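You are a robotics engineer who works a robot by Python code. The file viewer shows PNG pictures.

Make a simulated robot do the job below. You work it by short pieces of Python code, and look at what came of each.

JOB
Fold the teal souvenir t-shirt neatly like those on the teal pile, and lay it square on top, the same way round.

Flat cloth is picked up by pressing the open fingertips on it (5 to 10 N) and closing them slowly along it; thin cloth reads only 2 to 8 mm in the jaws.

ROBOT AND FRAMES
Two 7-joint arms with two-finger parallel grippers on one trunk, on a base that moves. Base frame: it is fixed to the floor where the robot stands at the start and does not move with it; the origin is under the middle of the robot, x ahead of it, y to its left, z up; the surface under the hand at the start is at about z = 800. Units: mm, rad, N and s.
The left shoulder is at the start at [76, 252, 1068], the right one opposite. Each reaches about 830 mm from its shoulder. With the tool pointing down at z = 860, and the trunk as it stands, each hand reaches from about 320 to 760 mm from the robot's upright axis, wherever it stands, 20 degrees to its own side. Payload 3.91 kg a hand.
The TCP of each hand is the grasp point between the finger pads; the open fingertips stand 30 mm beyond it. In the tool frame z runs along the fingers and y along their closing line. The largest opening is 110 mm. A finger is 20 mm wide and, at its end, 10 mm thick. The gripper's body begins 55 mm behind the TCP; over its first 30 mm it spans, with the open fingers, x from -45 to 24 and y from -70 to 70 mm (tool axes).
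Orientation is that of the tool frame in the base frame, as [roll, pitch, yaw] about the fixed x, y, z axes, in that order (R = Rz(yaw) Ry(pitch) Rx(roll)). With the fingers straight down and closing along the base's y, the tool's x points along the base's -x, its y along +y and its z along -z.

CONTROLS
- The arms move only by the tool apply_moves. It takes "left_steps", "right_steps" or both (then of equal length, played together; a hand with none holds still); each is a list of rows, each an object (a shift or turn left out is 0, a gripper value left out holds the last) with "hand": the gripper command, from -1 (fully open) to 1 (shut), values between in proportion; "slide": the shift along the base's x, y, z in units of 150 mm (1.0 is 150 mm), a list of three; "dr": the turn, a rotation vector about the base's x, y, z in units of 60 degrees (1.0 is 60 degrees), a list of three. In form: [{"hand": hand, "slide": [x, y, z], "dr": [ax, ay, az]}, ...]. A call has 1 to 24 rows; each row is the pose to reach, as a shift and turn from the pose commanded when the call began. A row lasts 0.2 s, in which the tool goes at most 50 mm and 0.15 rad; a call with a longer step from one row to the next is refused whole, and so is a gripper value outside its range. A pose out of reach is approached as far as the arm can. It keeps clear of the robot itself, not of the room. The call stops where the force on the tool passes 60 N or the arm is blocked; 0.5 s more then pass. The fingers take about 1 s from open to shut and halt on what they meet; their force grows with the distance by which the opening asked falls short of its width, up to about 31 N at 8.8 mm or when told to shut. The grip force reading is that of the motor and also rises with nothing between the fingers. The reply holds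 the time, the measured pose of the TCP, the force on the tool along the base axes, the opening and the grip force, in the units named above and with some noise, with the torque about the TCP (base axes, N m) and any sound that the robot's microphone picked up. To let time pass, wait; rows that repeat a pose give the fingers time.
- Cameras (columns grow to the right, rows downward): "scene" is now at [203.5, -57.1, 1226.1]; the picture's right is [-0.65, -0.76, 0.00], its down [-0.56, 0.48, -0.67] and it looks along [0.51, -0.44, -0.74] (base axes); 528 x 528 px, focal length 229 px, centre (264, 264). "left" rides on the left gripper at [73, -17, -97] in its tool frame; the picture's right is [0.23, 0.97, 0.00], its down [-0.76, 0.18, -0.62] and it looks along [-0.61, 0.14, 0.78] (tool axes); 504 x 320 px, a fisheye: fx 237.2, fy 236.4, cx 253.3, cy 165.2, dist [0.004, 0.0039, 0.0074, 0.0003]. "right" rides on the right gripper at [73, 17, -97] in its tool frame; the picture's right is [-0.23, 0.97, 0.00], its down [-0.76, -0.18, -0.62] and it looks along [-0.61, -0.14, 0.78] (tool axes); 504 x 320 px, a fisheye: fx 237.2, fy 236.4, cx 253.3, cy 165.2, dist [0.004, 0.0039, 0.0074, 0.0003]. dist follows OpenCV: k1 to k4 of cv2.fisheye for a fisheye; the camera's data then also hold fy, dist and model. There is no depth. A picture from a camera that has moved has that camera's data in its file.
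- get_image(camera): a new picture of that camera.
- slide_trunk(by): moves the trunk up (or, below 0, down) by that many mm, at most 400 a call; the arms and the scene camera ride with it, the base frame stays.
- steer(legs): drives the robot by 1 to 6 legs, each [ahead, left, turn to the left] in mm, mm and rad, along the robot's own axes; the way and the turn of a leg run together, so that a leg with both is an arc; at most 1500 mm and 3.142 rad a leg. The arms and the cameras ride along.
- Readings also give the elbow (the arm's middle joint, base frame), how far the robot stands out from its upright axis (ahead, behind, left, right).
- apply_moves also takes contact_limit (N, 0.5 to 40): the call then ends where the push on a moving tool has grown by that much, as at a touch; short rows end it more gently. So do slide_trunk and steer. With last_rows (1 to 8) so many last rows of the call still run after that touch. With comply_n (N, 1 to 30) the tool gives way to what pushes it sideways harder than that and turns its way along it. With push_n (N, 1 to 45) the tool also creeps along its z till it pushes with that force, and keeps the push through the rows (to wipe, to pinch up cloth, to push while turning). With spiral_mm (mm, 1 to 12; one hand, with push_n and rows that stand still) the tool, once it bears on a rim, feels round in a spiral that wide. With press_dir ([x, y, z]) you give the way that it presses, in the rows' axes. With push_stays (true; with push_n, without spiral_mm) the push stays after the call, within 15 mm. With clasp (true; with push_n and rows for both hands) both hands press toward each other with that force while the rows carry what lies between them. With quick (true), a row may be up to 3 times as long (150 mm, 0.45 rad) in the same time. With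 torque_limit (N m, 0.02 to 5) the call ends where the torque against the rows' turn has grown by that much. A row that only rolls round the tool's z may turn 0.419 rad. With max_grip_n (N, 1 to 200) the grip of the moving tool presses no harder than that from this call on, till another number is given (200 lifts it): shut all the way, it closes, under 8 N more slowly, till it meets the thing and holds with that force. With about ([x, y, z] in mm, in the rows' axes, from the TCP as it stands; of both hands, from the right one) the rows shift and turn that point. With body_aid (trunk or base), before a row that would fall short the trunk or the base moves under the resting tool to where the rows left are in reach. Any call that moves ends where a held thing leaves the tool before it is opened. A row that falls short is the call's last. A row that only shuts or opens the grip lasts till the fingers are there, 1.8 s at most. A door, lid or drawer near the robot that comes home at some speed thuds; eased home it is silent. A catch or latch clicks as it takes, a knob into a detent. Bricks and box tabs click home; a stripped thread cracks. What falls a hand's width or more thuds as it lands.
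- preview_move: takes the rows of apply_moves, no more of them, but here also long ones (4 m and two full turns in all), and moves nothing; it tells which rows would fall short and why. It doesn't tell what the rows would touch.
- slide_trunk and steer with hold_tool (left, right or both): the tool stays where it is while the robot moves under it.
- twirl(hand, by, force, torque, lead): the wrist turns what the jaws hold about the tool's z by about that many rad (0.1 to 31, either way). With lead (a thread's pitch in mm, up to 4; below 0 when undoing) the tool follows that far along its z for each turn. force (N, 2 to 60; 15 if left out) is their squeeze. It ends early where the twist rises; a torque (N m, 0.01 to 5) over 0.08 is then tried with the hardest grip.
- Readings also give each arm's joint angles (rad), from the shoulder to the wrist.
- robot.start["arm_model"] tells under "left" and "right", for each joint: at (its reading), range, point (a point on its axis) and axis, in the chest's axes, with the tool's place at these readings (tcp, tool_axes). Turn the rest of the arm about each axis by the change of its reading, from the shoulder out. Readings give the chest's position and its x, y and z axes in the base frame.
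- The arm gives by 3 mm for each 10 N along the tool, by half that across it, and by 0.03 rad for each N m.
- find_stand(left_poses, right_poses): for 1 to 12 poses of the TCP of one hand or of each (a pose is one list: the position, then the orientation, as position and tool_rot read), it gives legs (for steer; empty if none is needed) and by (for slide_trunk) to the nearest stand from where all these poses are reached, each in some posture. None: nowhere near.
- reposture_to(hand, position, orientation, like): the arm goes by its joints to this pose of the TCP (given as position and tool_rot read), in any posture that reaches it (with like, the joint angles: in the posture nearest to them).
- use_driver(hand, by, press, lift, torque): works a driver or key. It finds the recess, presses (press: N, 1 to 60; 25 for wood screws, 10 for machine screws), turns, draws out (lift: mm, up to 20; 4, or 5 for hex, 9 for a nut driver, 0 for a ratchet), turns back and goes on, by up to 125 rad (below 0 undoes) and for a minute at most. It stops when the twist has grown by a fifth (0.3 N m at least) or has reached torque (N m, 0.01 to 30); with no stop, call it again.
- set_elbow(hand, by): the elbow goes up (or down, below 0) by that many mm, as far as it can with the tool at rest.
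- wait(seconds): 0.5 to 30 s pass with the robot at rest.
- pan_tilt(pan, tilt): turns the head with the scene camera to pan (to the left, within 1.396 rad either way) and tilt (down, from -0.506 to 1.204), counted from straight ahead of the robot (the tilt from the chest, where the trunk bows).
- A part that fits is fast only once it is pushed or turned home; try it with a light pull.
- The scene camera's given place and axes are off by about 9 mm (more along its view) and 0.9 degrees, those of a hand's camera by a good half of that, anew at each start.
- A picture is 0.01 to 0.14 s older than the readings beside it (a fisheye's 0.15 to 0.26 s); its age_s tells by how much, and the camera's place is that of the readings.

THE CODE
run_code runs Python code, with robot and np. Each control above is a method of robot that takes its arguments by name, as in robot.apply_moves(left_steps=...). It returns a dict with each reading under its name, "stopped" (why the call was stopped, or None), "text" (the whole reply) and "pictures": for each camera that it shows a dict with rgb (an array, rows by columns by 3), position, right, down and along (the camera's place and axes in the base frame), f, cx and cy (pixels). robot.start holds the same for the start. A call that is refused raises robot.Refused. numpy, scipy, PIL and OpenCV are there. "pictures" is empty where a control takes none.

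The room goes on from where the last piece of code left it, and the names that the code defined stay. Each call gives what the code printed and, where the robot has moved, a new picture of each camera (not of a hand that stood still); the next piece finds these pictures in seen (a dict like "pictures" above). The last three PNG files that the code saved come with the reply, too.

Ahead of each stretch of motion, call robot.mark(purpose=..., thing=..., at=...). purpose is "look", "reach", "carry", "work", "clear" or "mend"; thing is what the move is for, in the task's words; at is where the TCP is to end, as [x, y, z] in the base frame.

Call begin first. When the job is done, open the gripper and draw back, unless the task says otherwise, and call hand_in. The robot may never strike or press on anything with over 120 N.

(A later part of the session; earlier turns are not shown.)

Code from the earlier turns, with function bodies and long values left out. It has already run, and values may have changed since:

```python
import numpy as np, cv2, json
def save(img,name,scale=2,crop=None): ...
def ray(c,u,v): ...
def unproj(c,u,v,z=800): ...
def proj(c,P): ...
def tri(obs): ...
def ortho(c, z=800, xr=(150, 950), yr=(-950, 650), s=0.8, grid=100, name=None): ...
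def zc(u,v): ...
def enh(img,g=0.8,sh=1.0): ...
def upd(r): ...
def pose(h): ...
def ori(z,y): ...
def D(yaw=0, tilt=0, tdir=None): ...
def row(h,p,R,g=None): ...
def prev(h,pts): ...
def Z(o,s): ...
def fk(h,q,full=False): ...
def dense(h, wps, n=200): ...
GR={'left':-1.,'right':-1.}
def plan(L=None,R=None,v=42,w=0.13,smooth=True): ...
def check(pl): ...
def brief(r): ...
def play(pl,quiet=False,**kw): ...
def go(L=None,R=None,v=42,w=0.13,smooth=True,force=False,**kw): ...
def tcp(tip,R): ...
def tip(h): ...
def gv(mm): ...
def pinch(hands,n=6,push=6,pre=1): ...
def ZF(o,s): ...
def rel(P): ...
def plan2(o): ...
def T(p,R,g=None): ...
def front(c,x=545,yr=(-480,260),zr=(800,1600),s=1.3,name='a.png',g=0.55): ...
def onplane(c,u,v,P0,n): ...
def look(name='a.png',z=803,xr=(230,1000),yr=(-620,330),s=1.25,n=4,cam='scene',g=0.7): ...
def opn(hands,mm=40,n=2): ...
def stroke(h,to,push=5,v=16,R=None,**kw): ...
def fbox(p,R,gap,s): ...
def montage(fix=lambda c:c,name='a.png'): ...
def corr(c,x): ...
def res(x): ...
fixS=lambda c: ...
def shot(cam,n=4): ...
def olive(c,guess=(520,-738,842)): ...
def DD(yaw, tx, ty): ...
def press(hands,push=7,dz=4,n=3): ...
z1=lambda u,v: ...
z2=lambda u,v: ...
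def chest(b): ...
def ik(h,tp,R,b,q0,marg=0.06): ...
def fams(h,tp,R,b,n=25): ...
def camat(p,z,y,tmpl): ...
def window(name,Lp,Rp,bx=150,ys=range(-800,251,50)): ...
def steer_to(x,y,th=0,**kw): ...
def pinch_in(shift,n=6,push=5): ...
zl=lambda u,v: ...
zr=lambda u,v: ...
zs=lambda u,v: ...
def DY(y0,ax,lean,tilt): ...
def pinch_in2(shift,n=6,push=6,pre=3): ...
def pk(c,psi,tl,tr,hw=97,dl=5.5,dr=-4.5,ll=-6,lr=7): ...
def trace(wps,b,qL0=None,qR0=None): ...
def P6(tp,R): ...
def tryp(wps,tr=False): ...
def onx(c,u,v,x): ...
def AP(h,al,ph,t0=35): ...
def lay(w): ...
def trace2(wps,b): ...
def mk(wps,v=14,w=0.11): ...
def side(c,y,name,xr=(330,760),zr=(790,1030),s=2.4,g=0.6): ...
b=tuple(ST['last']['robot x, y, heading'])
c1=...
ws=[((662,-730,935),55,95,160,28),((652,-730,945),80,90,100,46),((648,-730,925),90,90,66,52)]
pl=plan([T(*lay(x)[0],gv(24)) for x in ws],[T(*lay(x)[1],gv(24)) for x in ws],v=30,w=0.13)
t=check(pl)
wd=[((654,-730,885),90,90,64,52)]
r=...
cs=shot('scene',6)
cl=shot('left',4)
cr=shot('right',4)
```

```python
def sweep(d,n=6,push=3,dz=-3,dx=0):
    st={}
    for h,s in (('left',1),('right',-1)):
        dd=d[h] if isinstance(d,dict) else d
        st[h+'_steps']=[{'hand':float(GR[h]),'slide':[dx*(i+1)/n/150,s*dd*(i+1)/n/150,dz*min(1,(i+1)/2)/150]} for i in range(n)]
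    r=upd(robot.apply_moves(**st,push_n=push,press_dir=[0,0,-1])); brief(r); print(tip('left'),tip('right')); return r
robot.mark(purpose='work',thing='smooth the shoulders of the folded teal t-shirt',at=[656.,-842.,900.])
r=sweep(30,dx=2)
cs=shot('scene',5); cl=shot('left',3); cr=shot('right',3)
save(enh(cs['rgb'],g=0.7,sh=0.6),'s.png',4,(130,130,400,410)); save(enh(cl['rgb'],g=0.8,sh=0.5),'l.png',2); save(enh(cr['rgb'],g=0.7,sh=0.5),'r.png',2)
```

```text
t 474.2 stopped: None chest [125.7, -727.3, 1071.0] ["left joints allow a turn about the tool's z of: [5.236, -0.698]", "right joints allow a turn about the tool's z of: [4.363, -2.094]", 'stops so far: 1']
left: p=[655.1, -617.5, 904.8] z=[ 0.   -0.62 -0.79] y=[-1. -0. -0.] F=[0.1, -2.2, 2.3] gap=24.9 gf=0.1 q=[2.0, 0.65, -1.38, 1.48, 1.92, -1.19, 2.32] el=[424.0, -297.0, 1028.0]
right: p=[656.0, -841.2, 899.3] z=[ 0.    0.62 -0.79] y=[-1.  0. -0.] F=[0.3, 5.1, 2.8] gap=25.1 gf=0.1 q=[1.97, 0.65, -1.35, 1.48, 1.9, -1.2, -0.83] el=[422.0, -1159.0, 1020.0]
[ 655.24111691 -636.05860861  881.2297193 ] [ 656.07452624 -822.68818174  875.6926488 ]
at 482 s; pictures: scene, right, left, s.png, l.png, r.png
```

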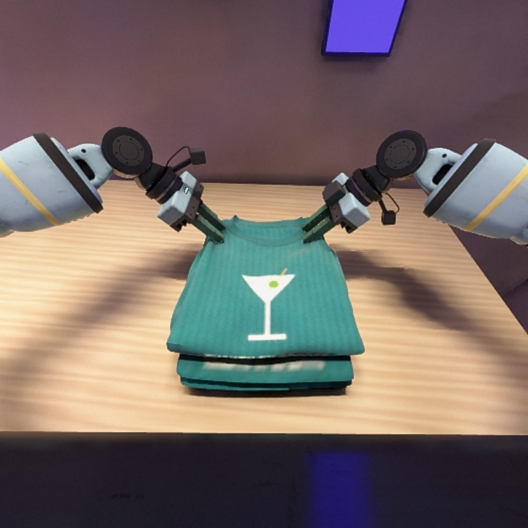

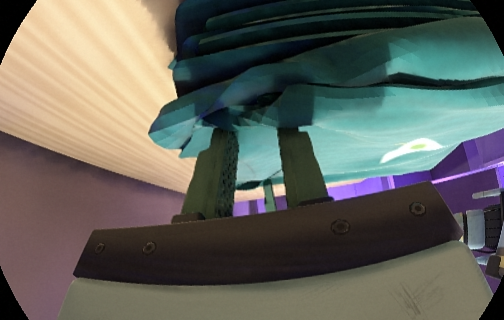

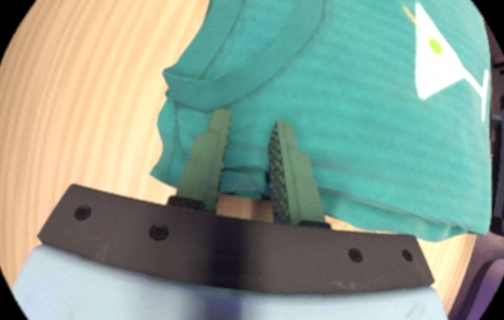

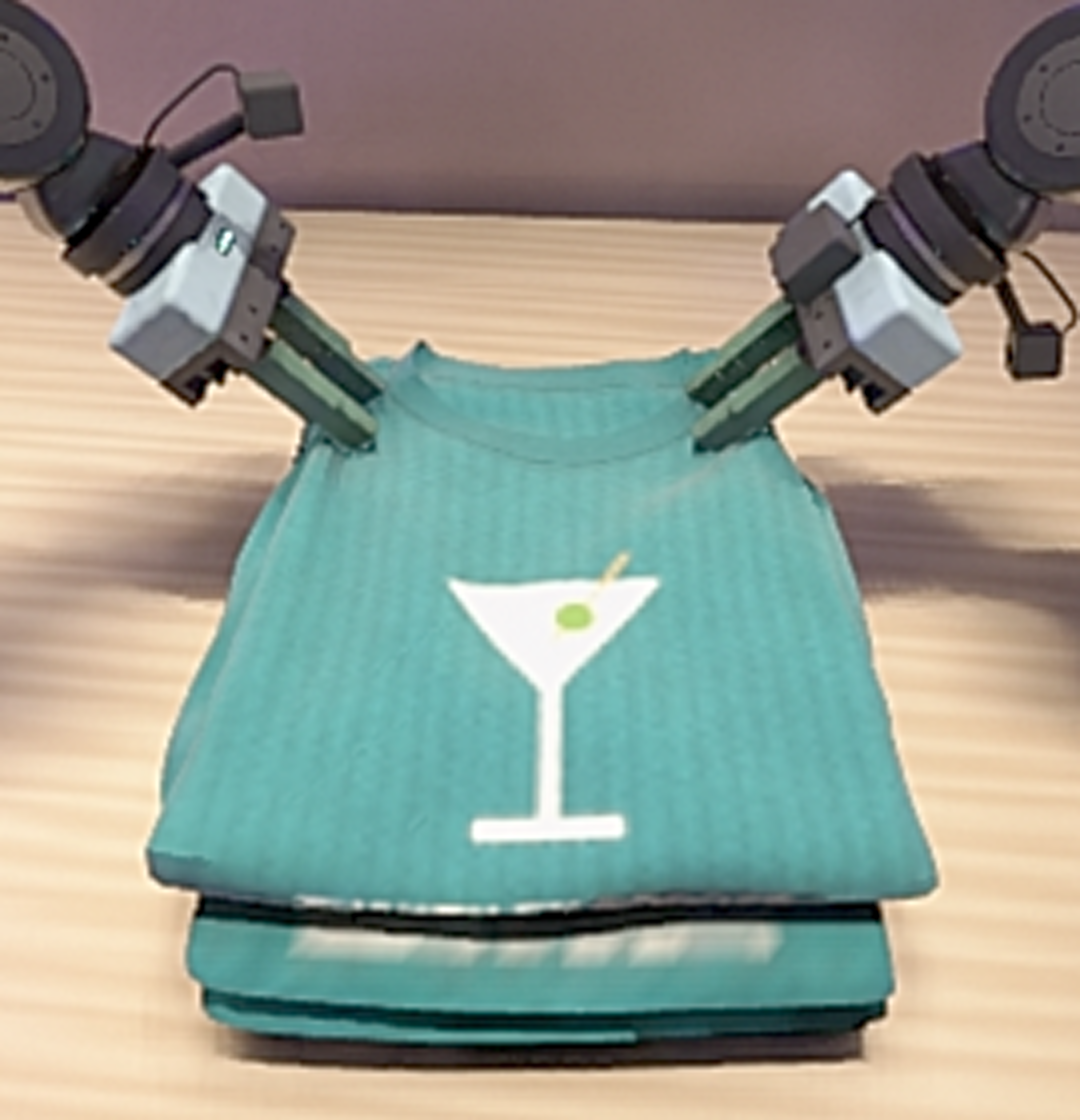

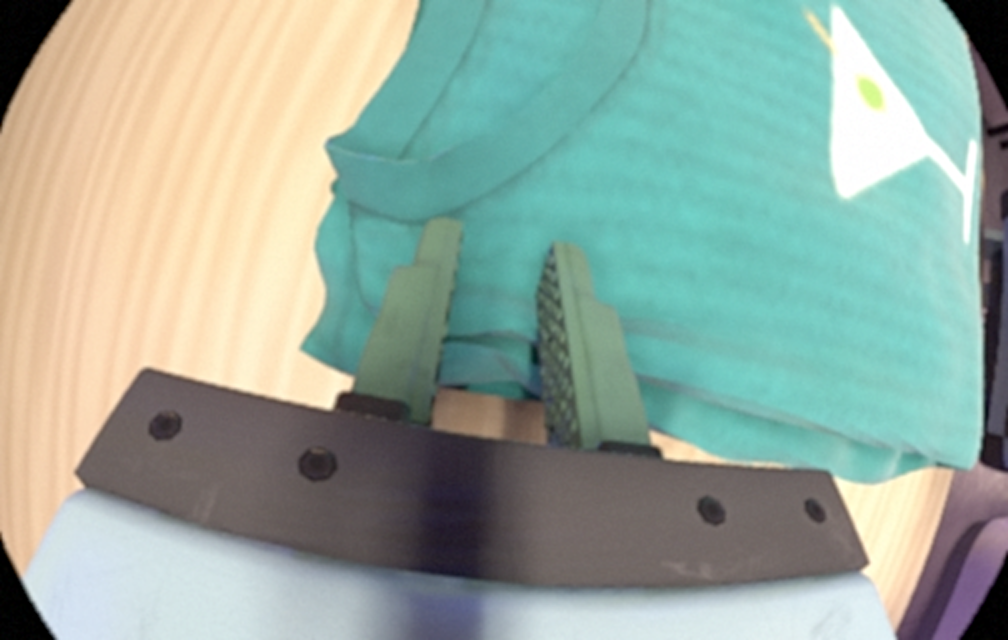

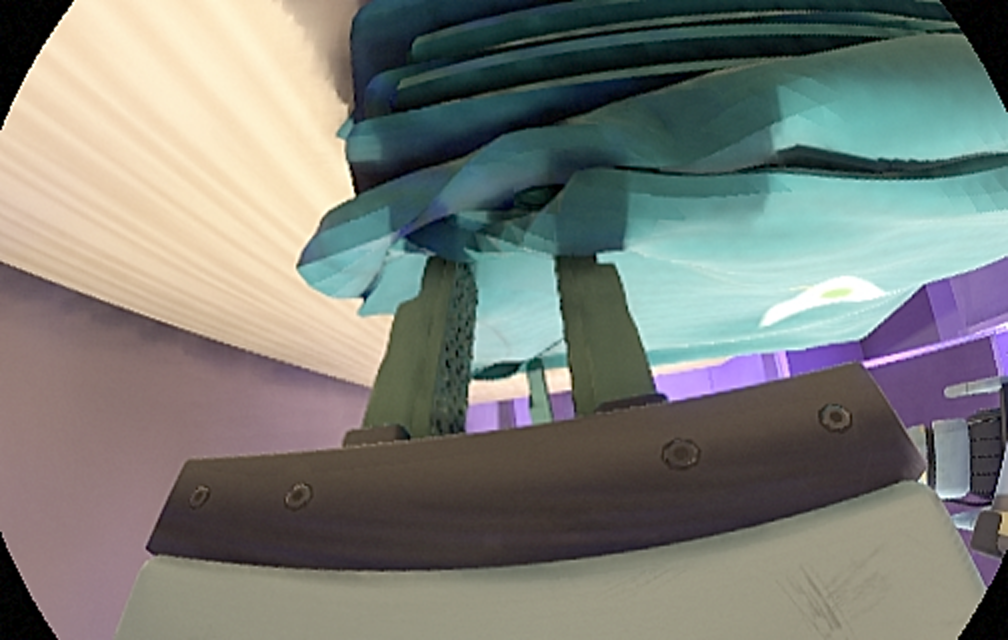

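```python
wu=[((655,-730,900),90,90,93,52),((655,-730,945),90,90,125,52)]
robot.mark(purpose='clear',thing='folded teal t-shirt',at=[float(v) for v in tcp(*lay(wu[-1])[1])])
r=go(L=[T(*lay(x)[0],gv(25)) for x in wu],R=[T(*lay(x)[1],gv(25)) for x in wu],v=14)
cs=shot('scene',8); cl=shot('left',4); cr=shot('right',4)
ortho(dict(cs,rgb=enh(cs['rgb'],g=0.8,sh=0.8)),z=885,xr=(330,790),yr=(-930,-530),s=2.3,grid=50,name='a.png')
save(enh(cl['rgb'],g=0.8,sh=0.5),'l.png',2); save(enh(cr['rgb'],g=0.7,sh=0.5),'r.png',2)
```

```text
t 486.1 stopped: None chest [126.1, -727.7, 1071.1] ["left joints allow a turn about the tool's z of: [5.411, -0.698]", "right joints allow a turn about the tool's z of: [4.189, -2.269]", 'stops so far: 1']
left: p=[655.2, -587.1, 970.6] z=[ 0.   -0.62 -0.79] y=[-1. -0. -0.] F=[0.5, -0.1, 0.0] gap=25.1 gf=0.0 q=[2.09, 0.7, -1.32, 1.47, 1.98, -1.32, 2.33] el=[417.0, -284.0, 1055.0]
right: p=[654.7, -874.5, 967.6] z=[ 0.    0.61 -0.79] y=[-1.  0. -0.] F=[0.7, 1.8, -0.5] gap=25.1 gf=0.2 q=[2.08, 0.71, -1.31, 1.47, 1.98, -1.33, -0.82] el=[415.0, -1174.0, 1053.0]
at 486 s; pictures: scene, right, left, a.png, l.png, r.png
```

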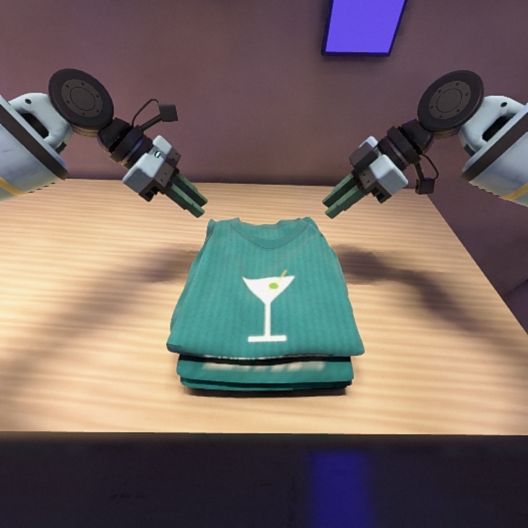

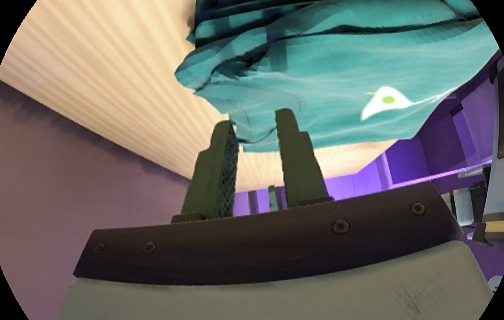

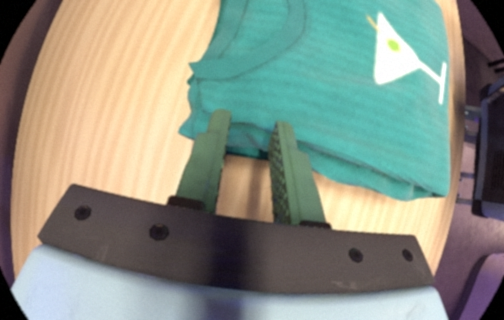

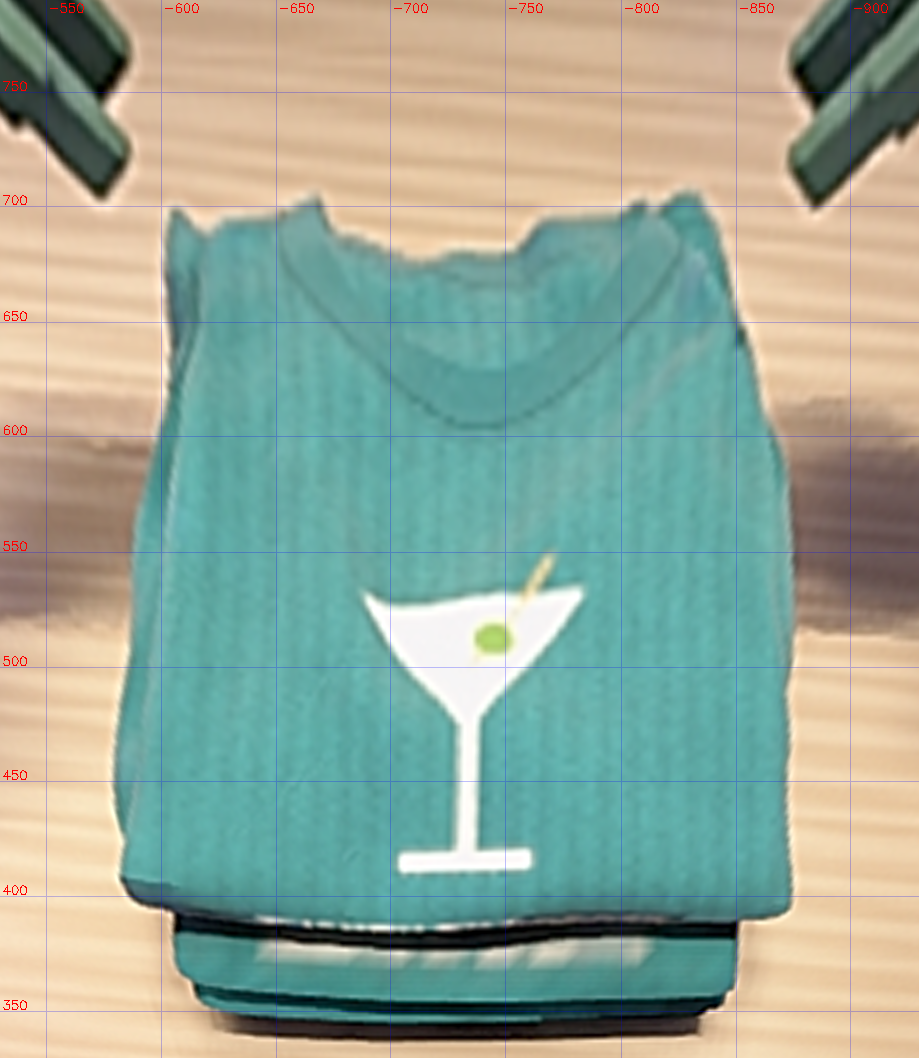

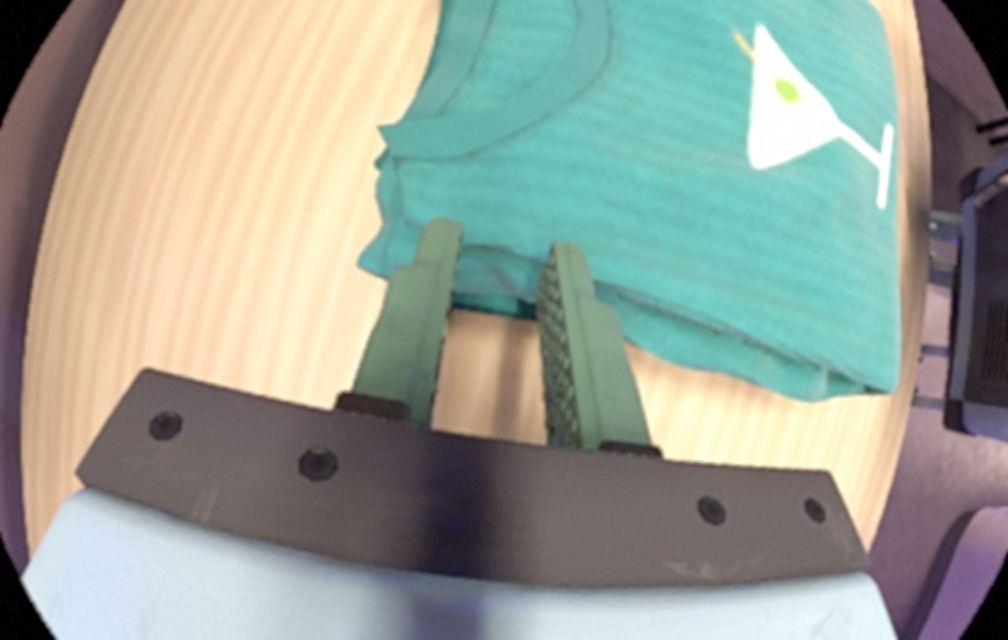

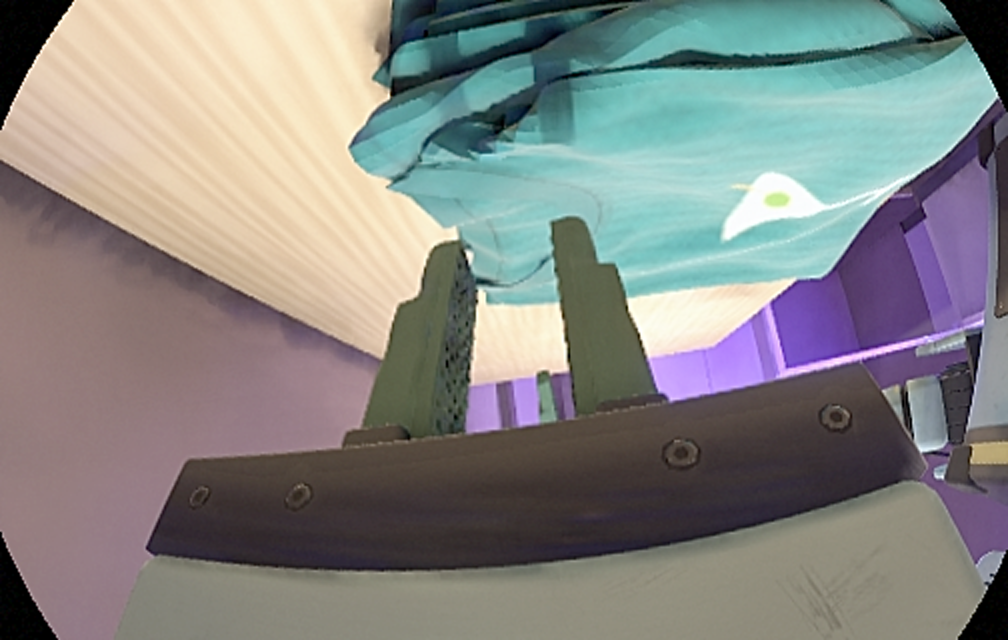

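```python
cl=shot('left',6); cr=shot('right',6)
for nm,o in (('olive',[(cs,273.5,286),(cl,393.5,45.5)]),('oliveR',[(cs,273.5,286),(cr,388.5,100)]),('footL',[(cs,248,339),(cl,441,103)]),('footR',[(cs,286,338.5),(cl,444,63)]),('neckL',[(cs,238,217.5),(cl,190,63)]),('hemL',[(cs,211,219),(cl,179,132)]),('collar front',[(cs,268,249),(cl,305,20)])):
    print(nm,tri(o))
print('pile bot',np.round(unproj(cs,np.array([183,265,349]),np.array([385,390,386]),803)).tolist())
d=np.abs(cs['rgb'].astype(float)-c1['rgb'].astype(float)).mean(2)
print('change at pile front',d[368:395,175:355].mean().round(2),'table',d[400:425,175:355].mean().round(2))
side(cr,-850,'r.png',xr=(380,770),zr=(790,960),s=2.7)
save(enh(cs['rgb'],g=0.8,sh=0.8),'s.png',5,(155,200,375,400))
ortho(dict(cl,rgb=enh(cl['rgb'],g=1.0,sh=0.8)),z=880,xr=(330,790),yr=(-930,-530),s=2.3,grid=50,name='a.png')
```

```text
olive (array([ 507.4, -747.8,  893.9]), array([3.7, 3.7]))
oliveR (array([ 505.1, -746.5,  889.4]), array([2.9, 2.9]))
footL (array([ 414.3, -706.9,  889. ]), array([3., 3.]))
footR (array([ 413.2, -763.8,  895.6]), array([4.2, 4.2]))
neckL (array([ 718.4, -668.7,  874.6]), array([2.7, 2.7]))
hemL (array([ 715. , -602.7,  871.2]), array([0.7, 0.7]))
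collar front (array([ 613.2, -741.9,  879.5]), array([6.7, 6.7]))
pile bot [[370.0, -594.0, 803.0], [362.0, -730.0, 803.0], [368.0, -868.0, 803.0]]
change at pile front 2.79 table 1.0
at 486 s; pictures: r.png, s.png, a.png
```

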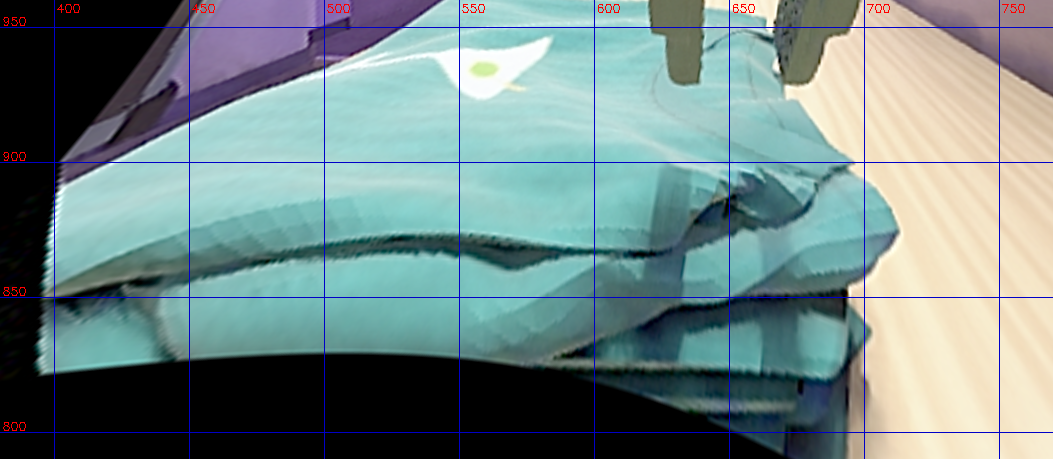

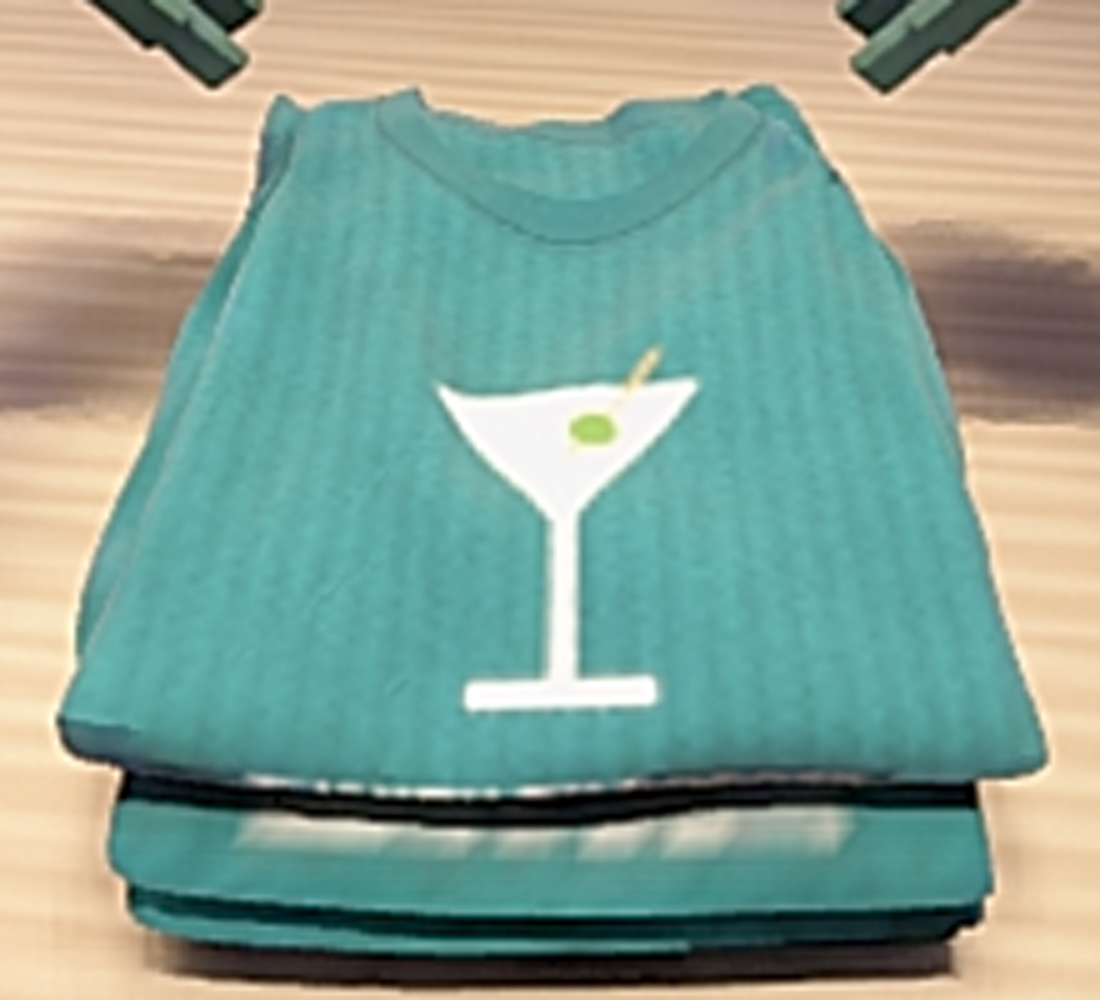

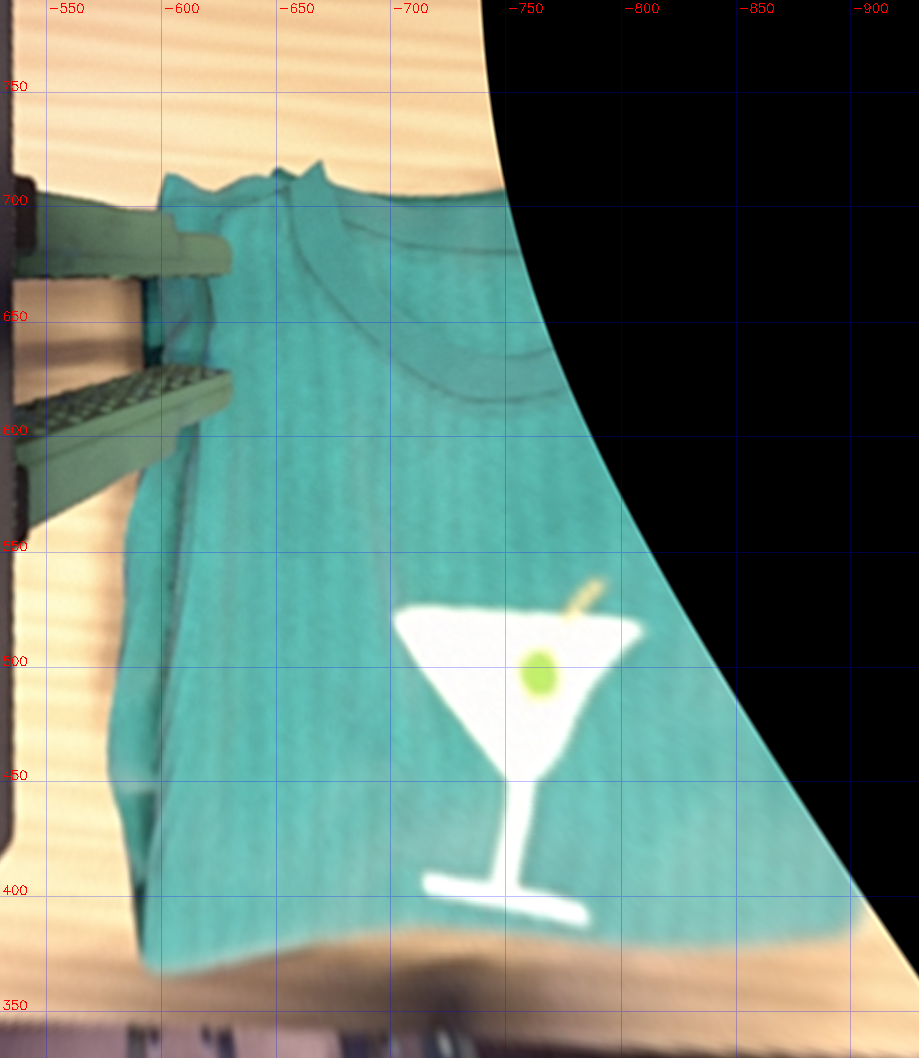

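```python
wc=[((630,-730,985),90,85,175,56),((560,-730,1020),95,70,250,62)]
pl=plan([T(*lay(x)[0],g) for x,g in zip(wc,(-0.3,-1.))],[T(*lay(x)[1],g) for x,g in zip(wc,(-0.3,-1.))],v=35,w=0.13); t=check(pl); print(t)
trace2(wc,b)
if 'every row' in t:
    robot.mark(purpose='clear',thing='folded teal t-shirt on the teal pile',at=[float(v) for v in pl['right'][-1][0]])
    r=play(pl)
    cs=shot('scene',8)
    save(enh(cs['rgb'],g=0.8,sh=0.7),'s.png',2)
    ortho(dict(cs,rgb=enh(cs['rgb'],g=0.8,sh=0.8)),z=880,xr=(330,790),yr=(-930,-530),s=2.0,grid=50,name='a.png')
```

```text
6 rows: every row is in reach
((630, -730, 985), 90, 85, 175, 56)
   l e=0 a=0 q=[2.17, 0.78, -1.29, 1.5, 2.04, -1.5, 2.26] el=[401.0, -262.0, 1077.0] wr=[641.0, -432.0, 1169.0] z=[-0.05, -0.56, -0.83]
   r e=0 a=0 q=[2.16, 0.78, -1.28, 1.49, 2.04, -1.51, -0.89] el=[398.0, -1194.0, 1075.0] wr=[641.0, -1028.0, 1167.0] z=[-0.05, 0.56, -0.83]
((560, -730, 1020), 95, 70, 250, 62)
   l e=0 a=0 q=[2.24, 0.98, -1.23, 1.69, 2.08, -1.71, 2.06] el=[352.0, -215.0, 1092.0] wr=[578.0, -383.0, 1219.0] z=[-0.08, -0.44, -0.89]
   r e=0 a=0 q=[2.23, 0.98, -1.22, 1.67, 2.07, -1.72, -1.1] el=[349.0, -1240.0, 1090.0] wr=[578.0, -1077.0, 1217.0] z=[-0.08, 0.44, -0.89]
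t 487.9 stopped: None chest [125.7, -727.4, 1074.1] ["left joints allow a turn about the tool's z of: [5.061, -1.047]", "right joints allow a turn about the tool's z of: [4.189, -1.92]", 'stops so far: 1']
left: p=[562.7, -466.8, 1047.9] z=[-0.09 -0.44 -0.9 ] y=[-0.94  0.35 -0.08] F=[0.5, 0.1, 0.1] gap=109.6 gf=0.1 q=[2.22, 0.97, -1.23, 1.68, 2.07, -1.72, 2.05] el=[352.0, -217.0, 1093.0]
right: p=[562.9, -993.7, 1047.0] z=[-0.09  0.44 -0.89] y=[-0.94 -0.34 -0.08] F=[0.7, 1.1, -0.4] gap=110.0 gf=0.0 q=[2.19, 0.98, -1.19, 1.68, 2.06, -1.73, -1.09] el=[350.0, -1240.0, 1087.0]
at 488 s; pictures: scene, right, left, s.png, a.png
```

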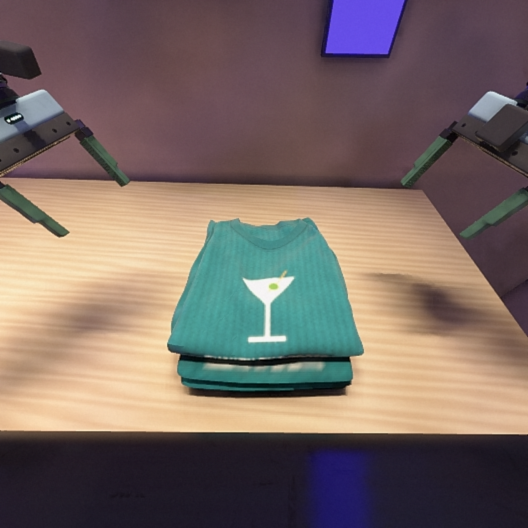

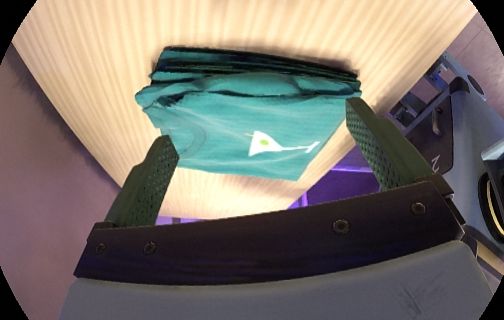

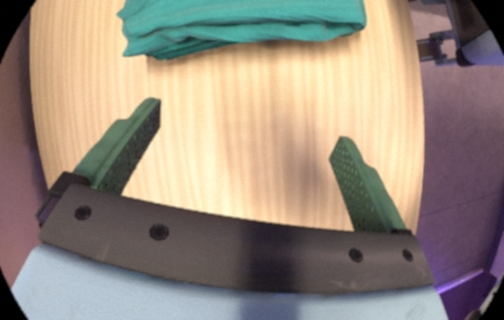

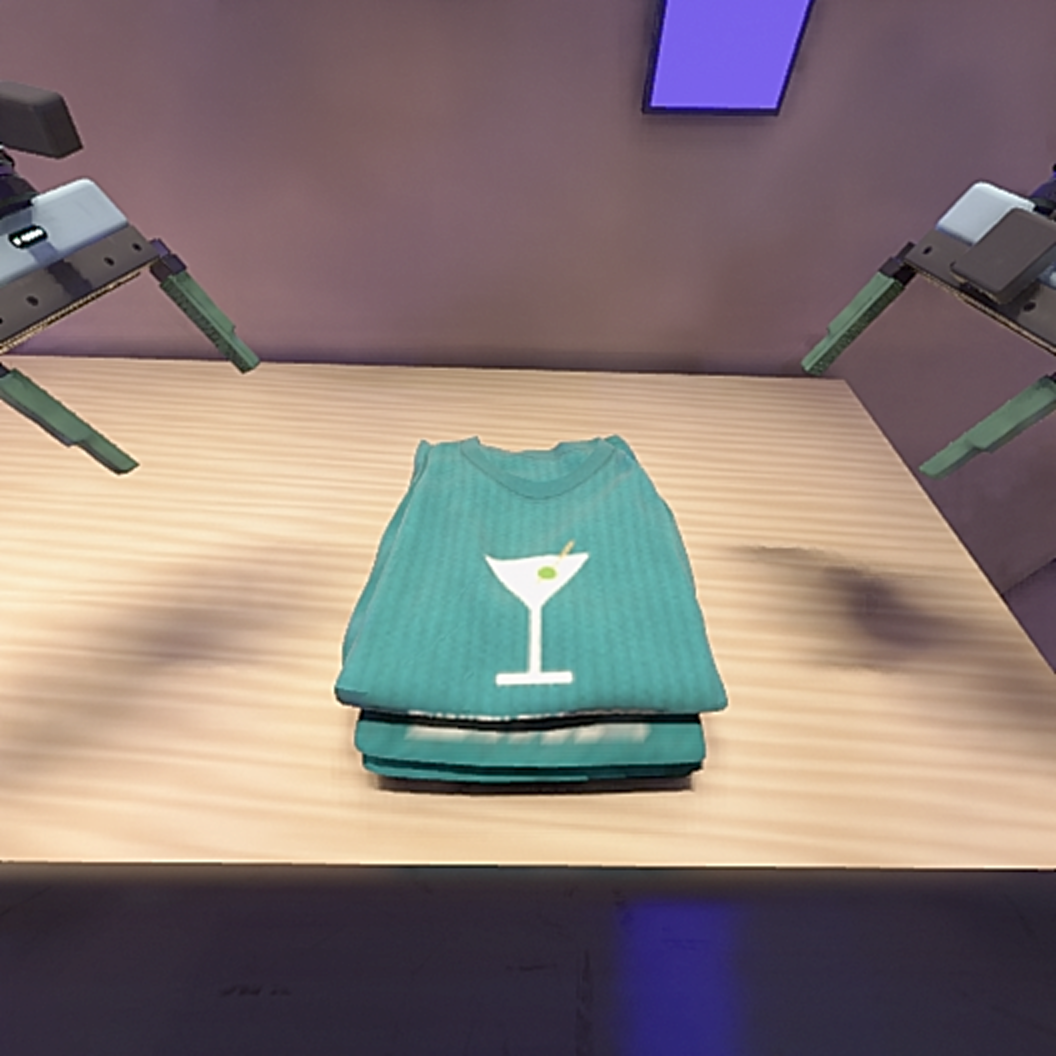

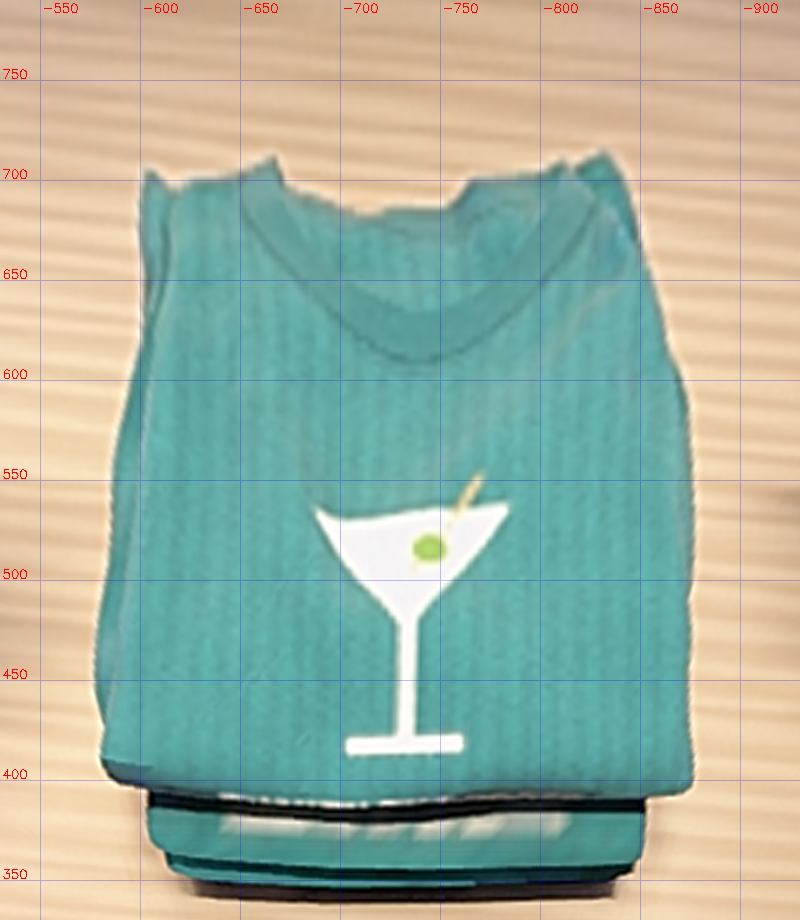

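Request:
hand_in()

```text
Handed in.
```

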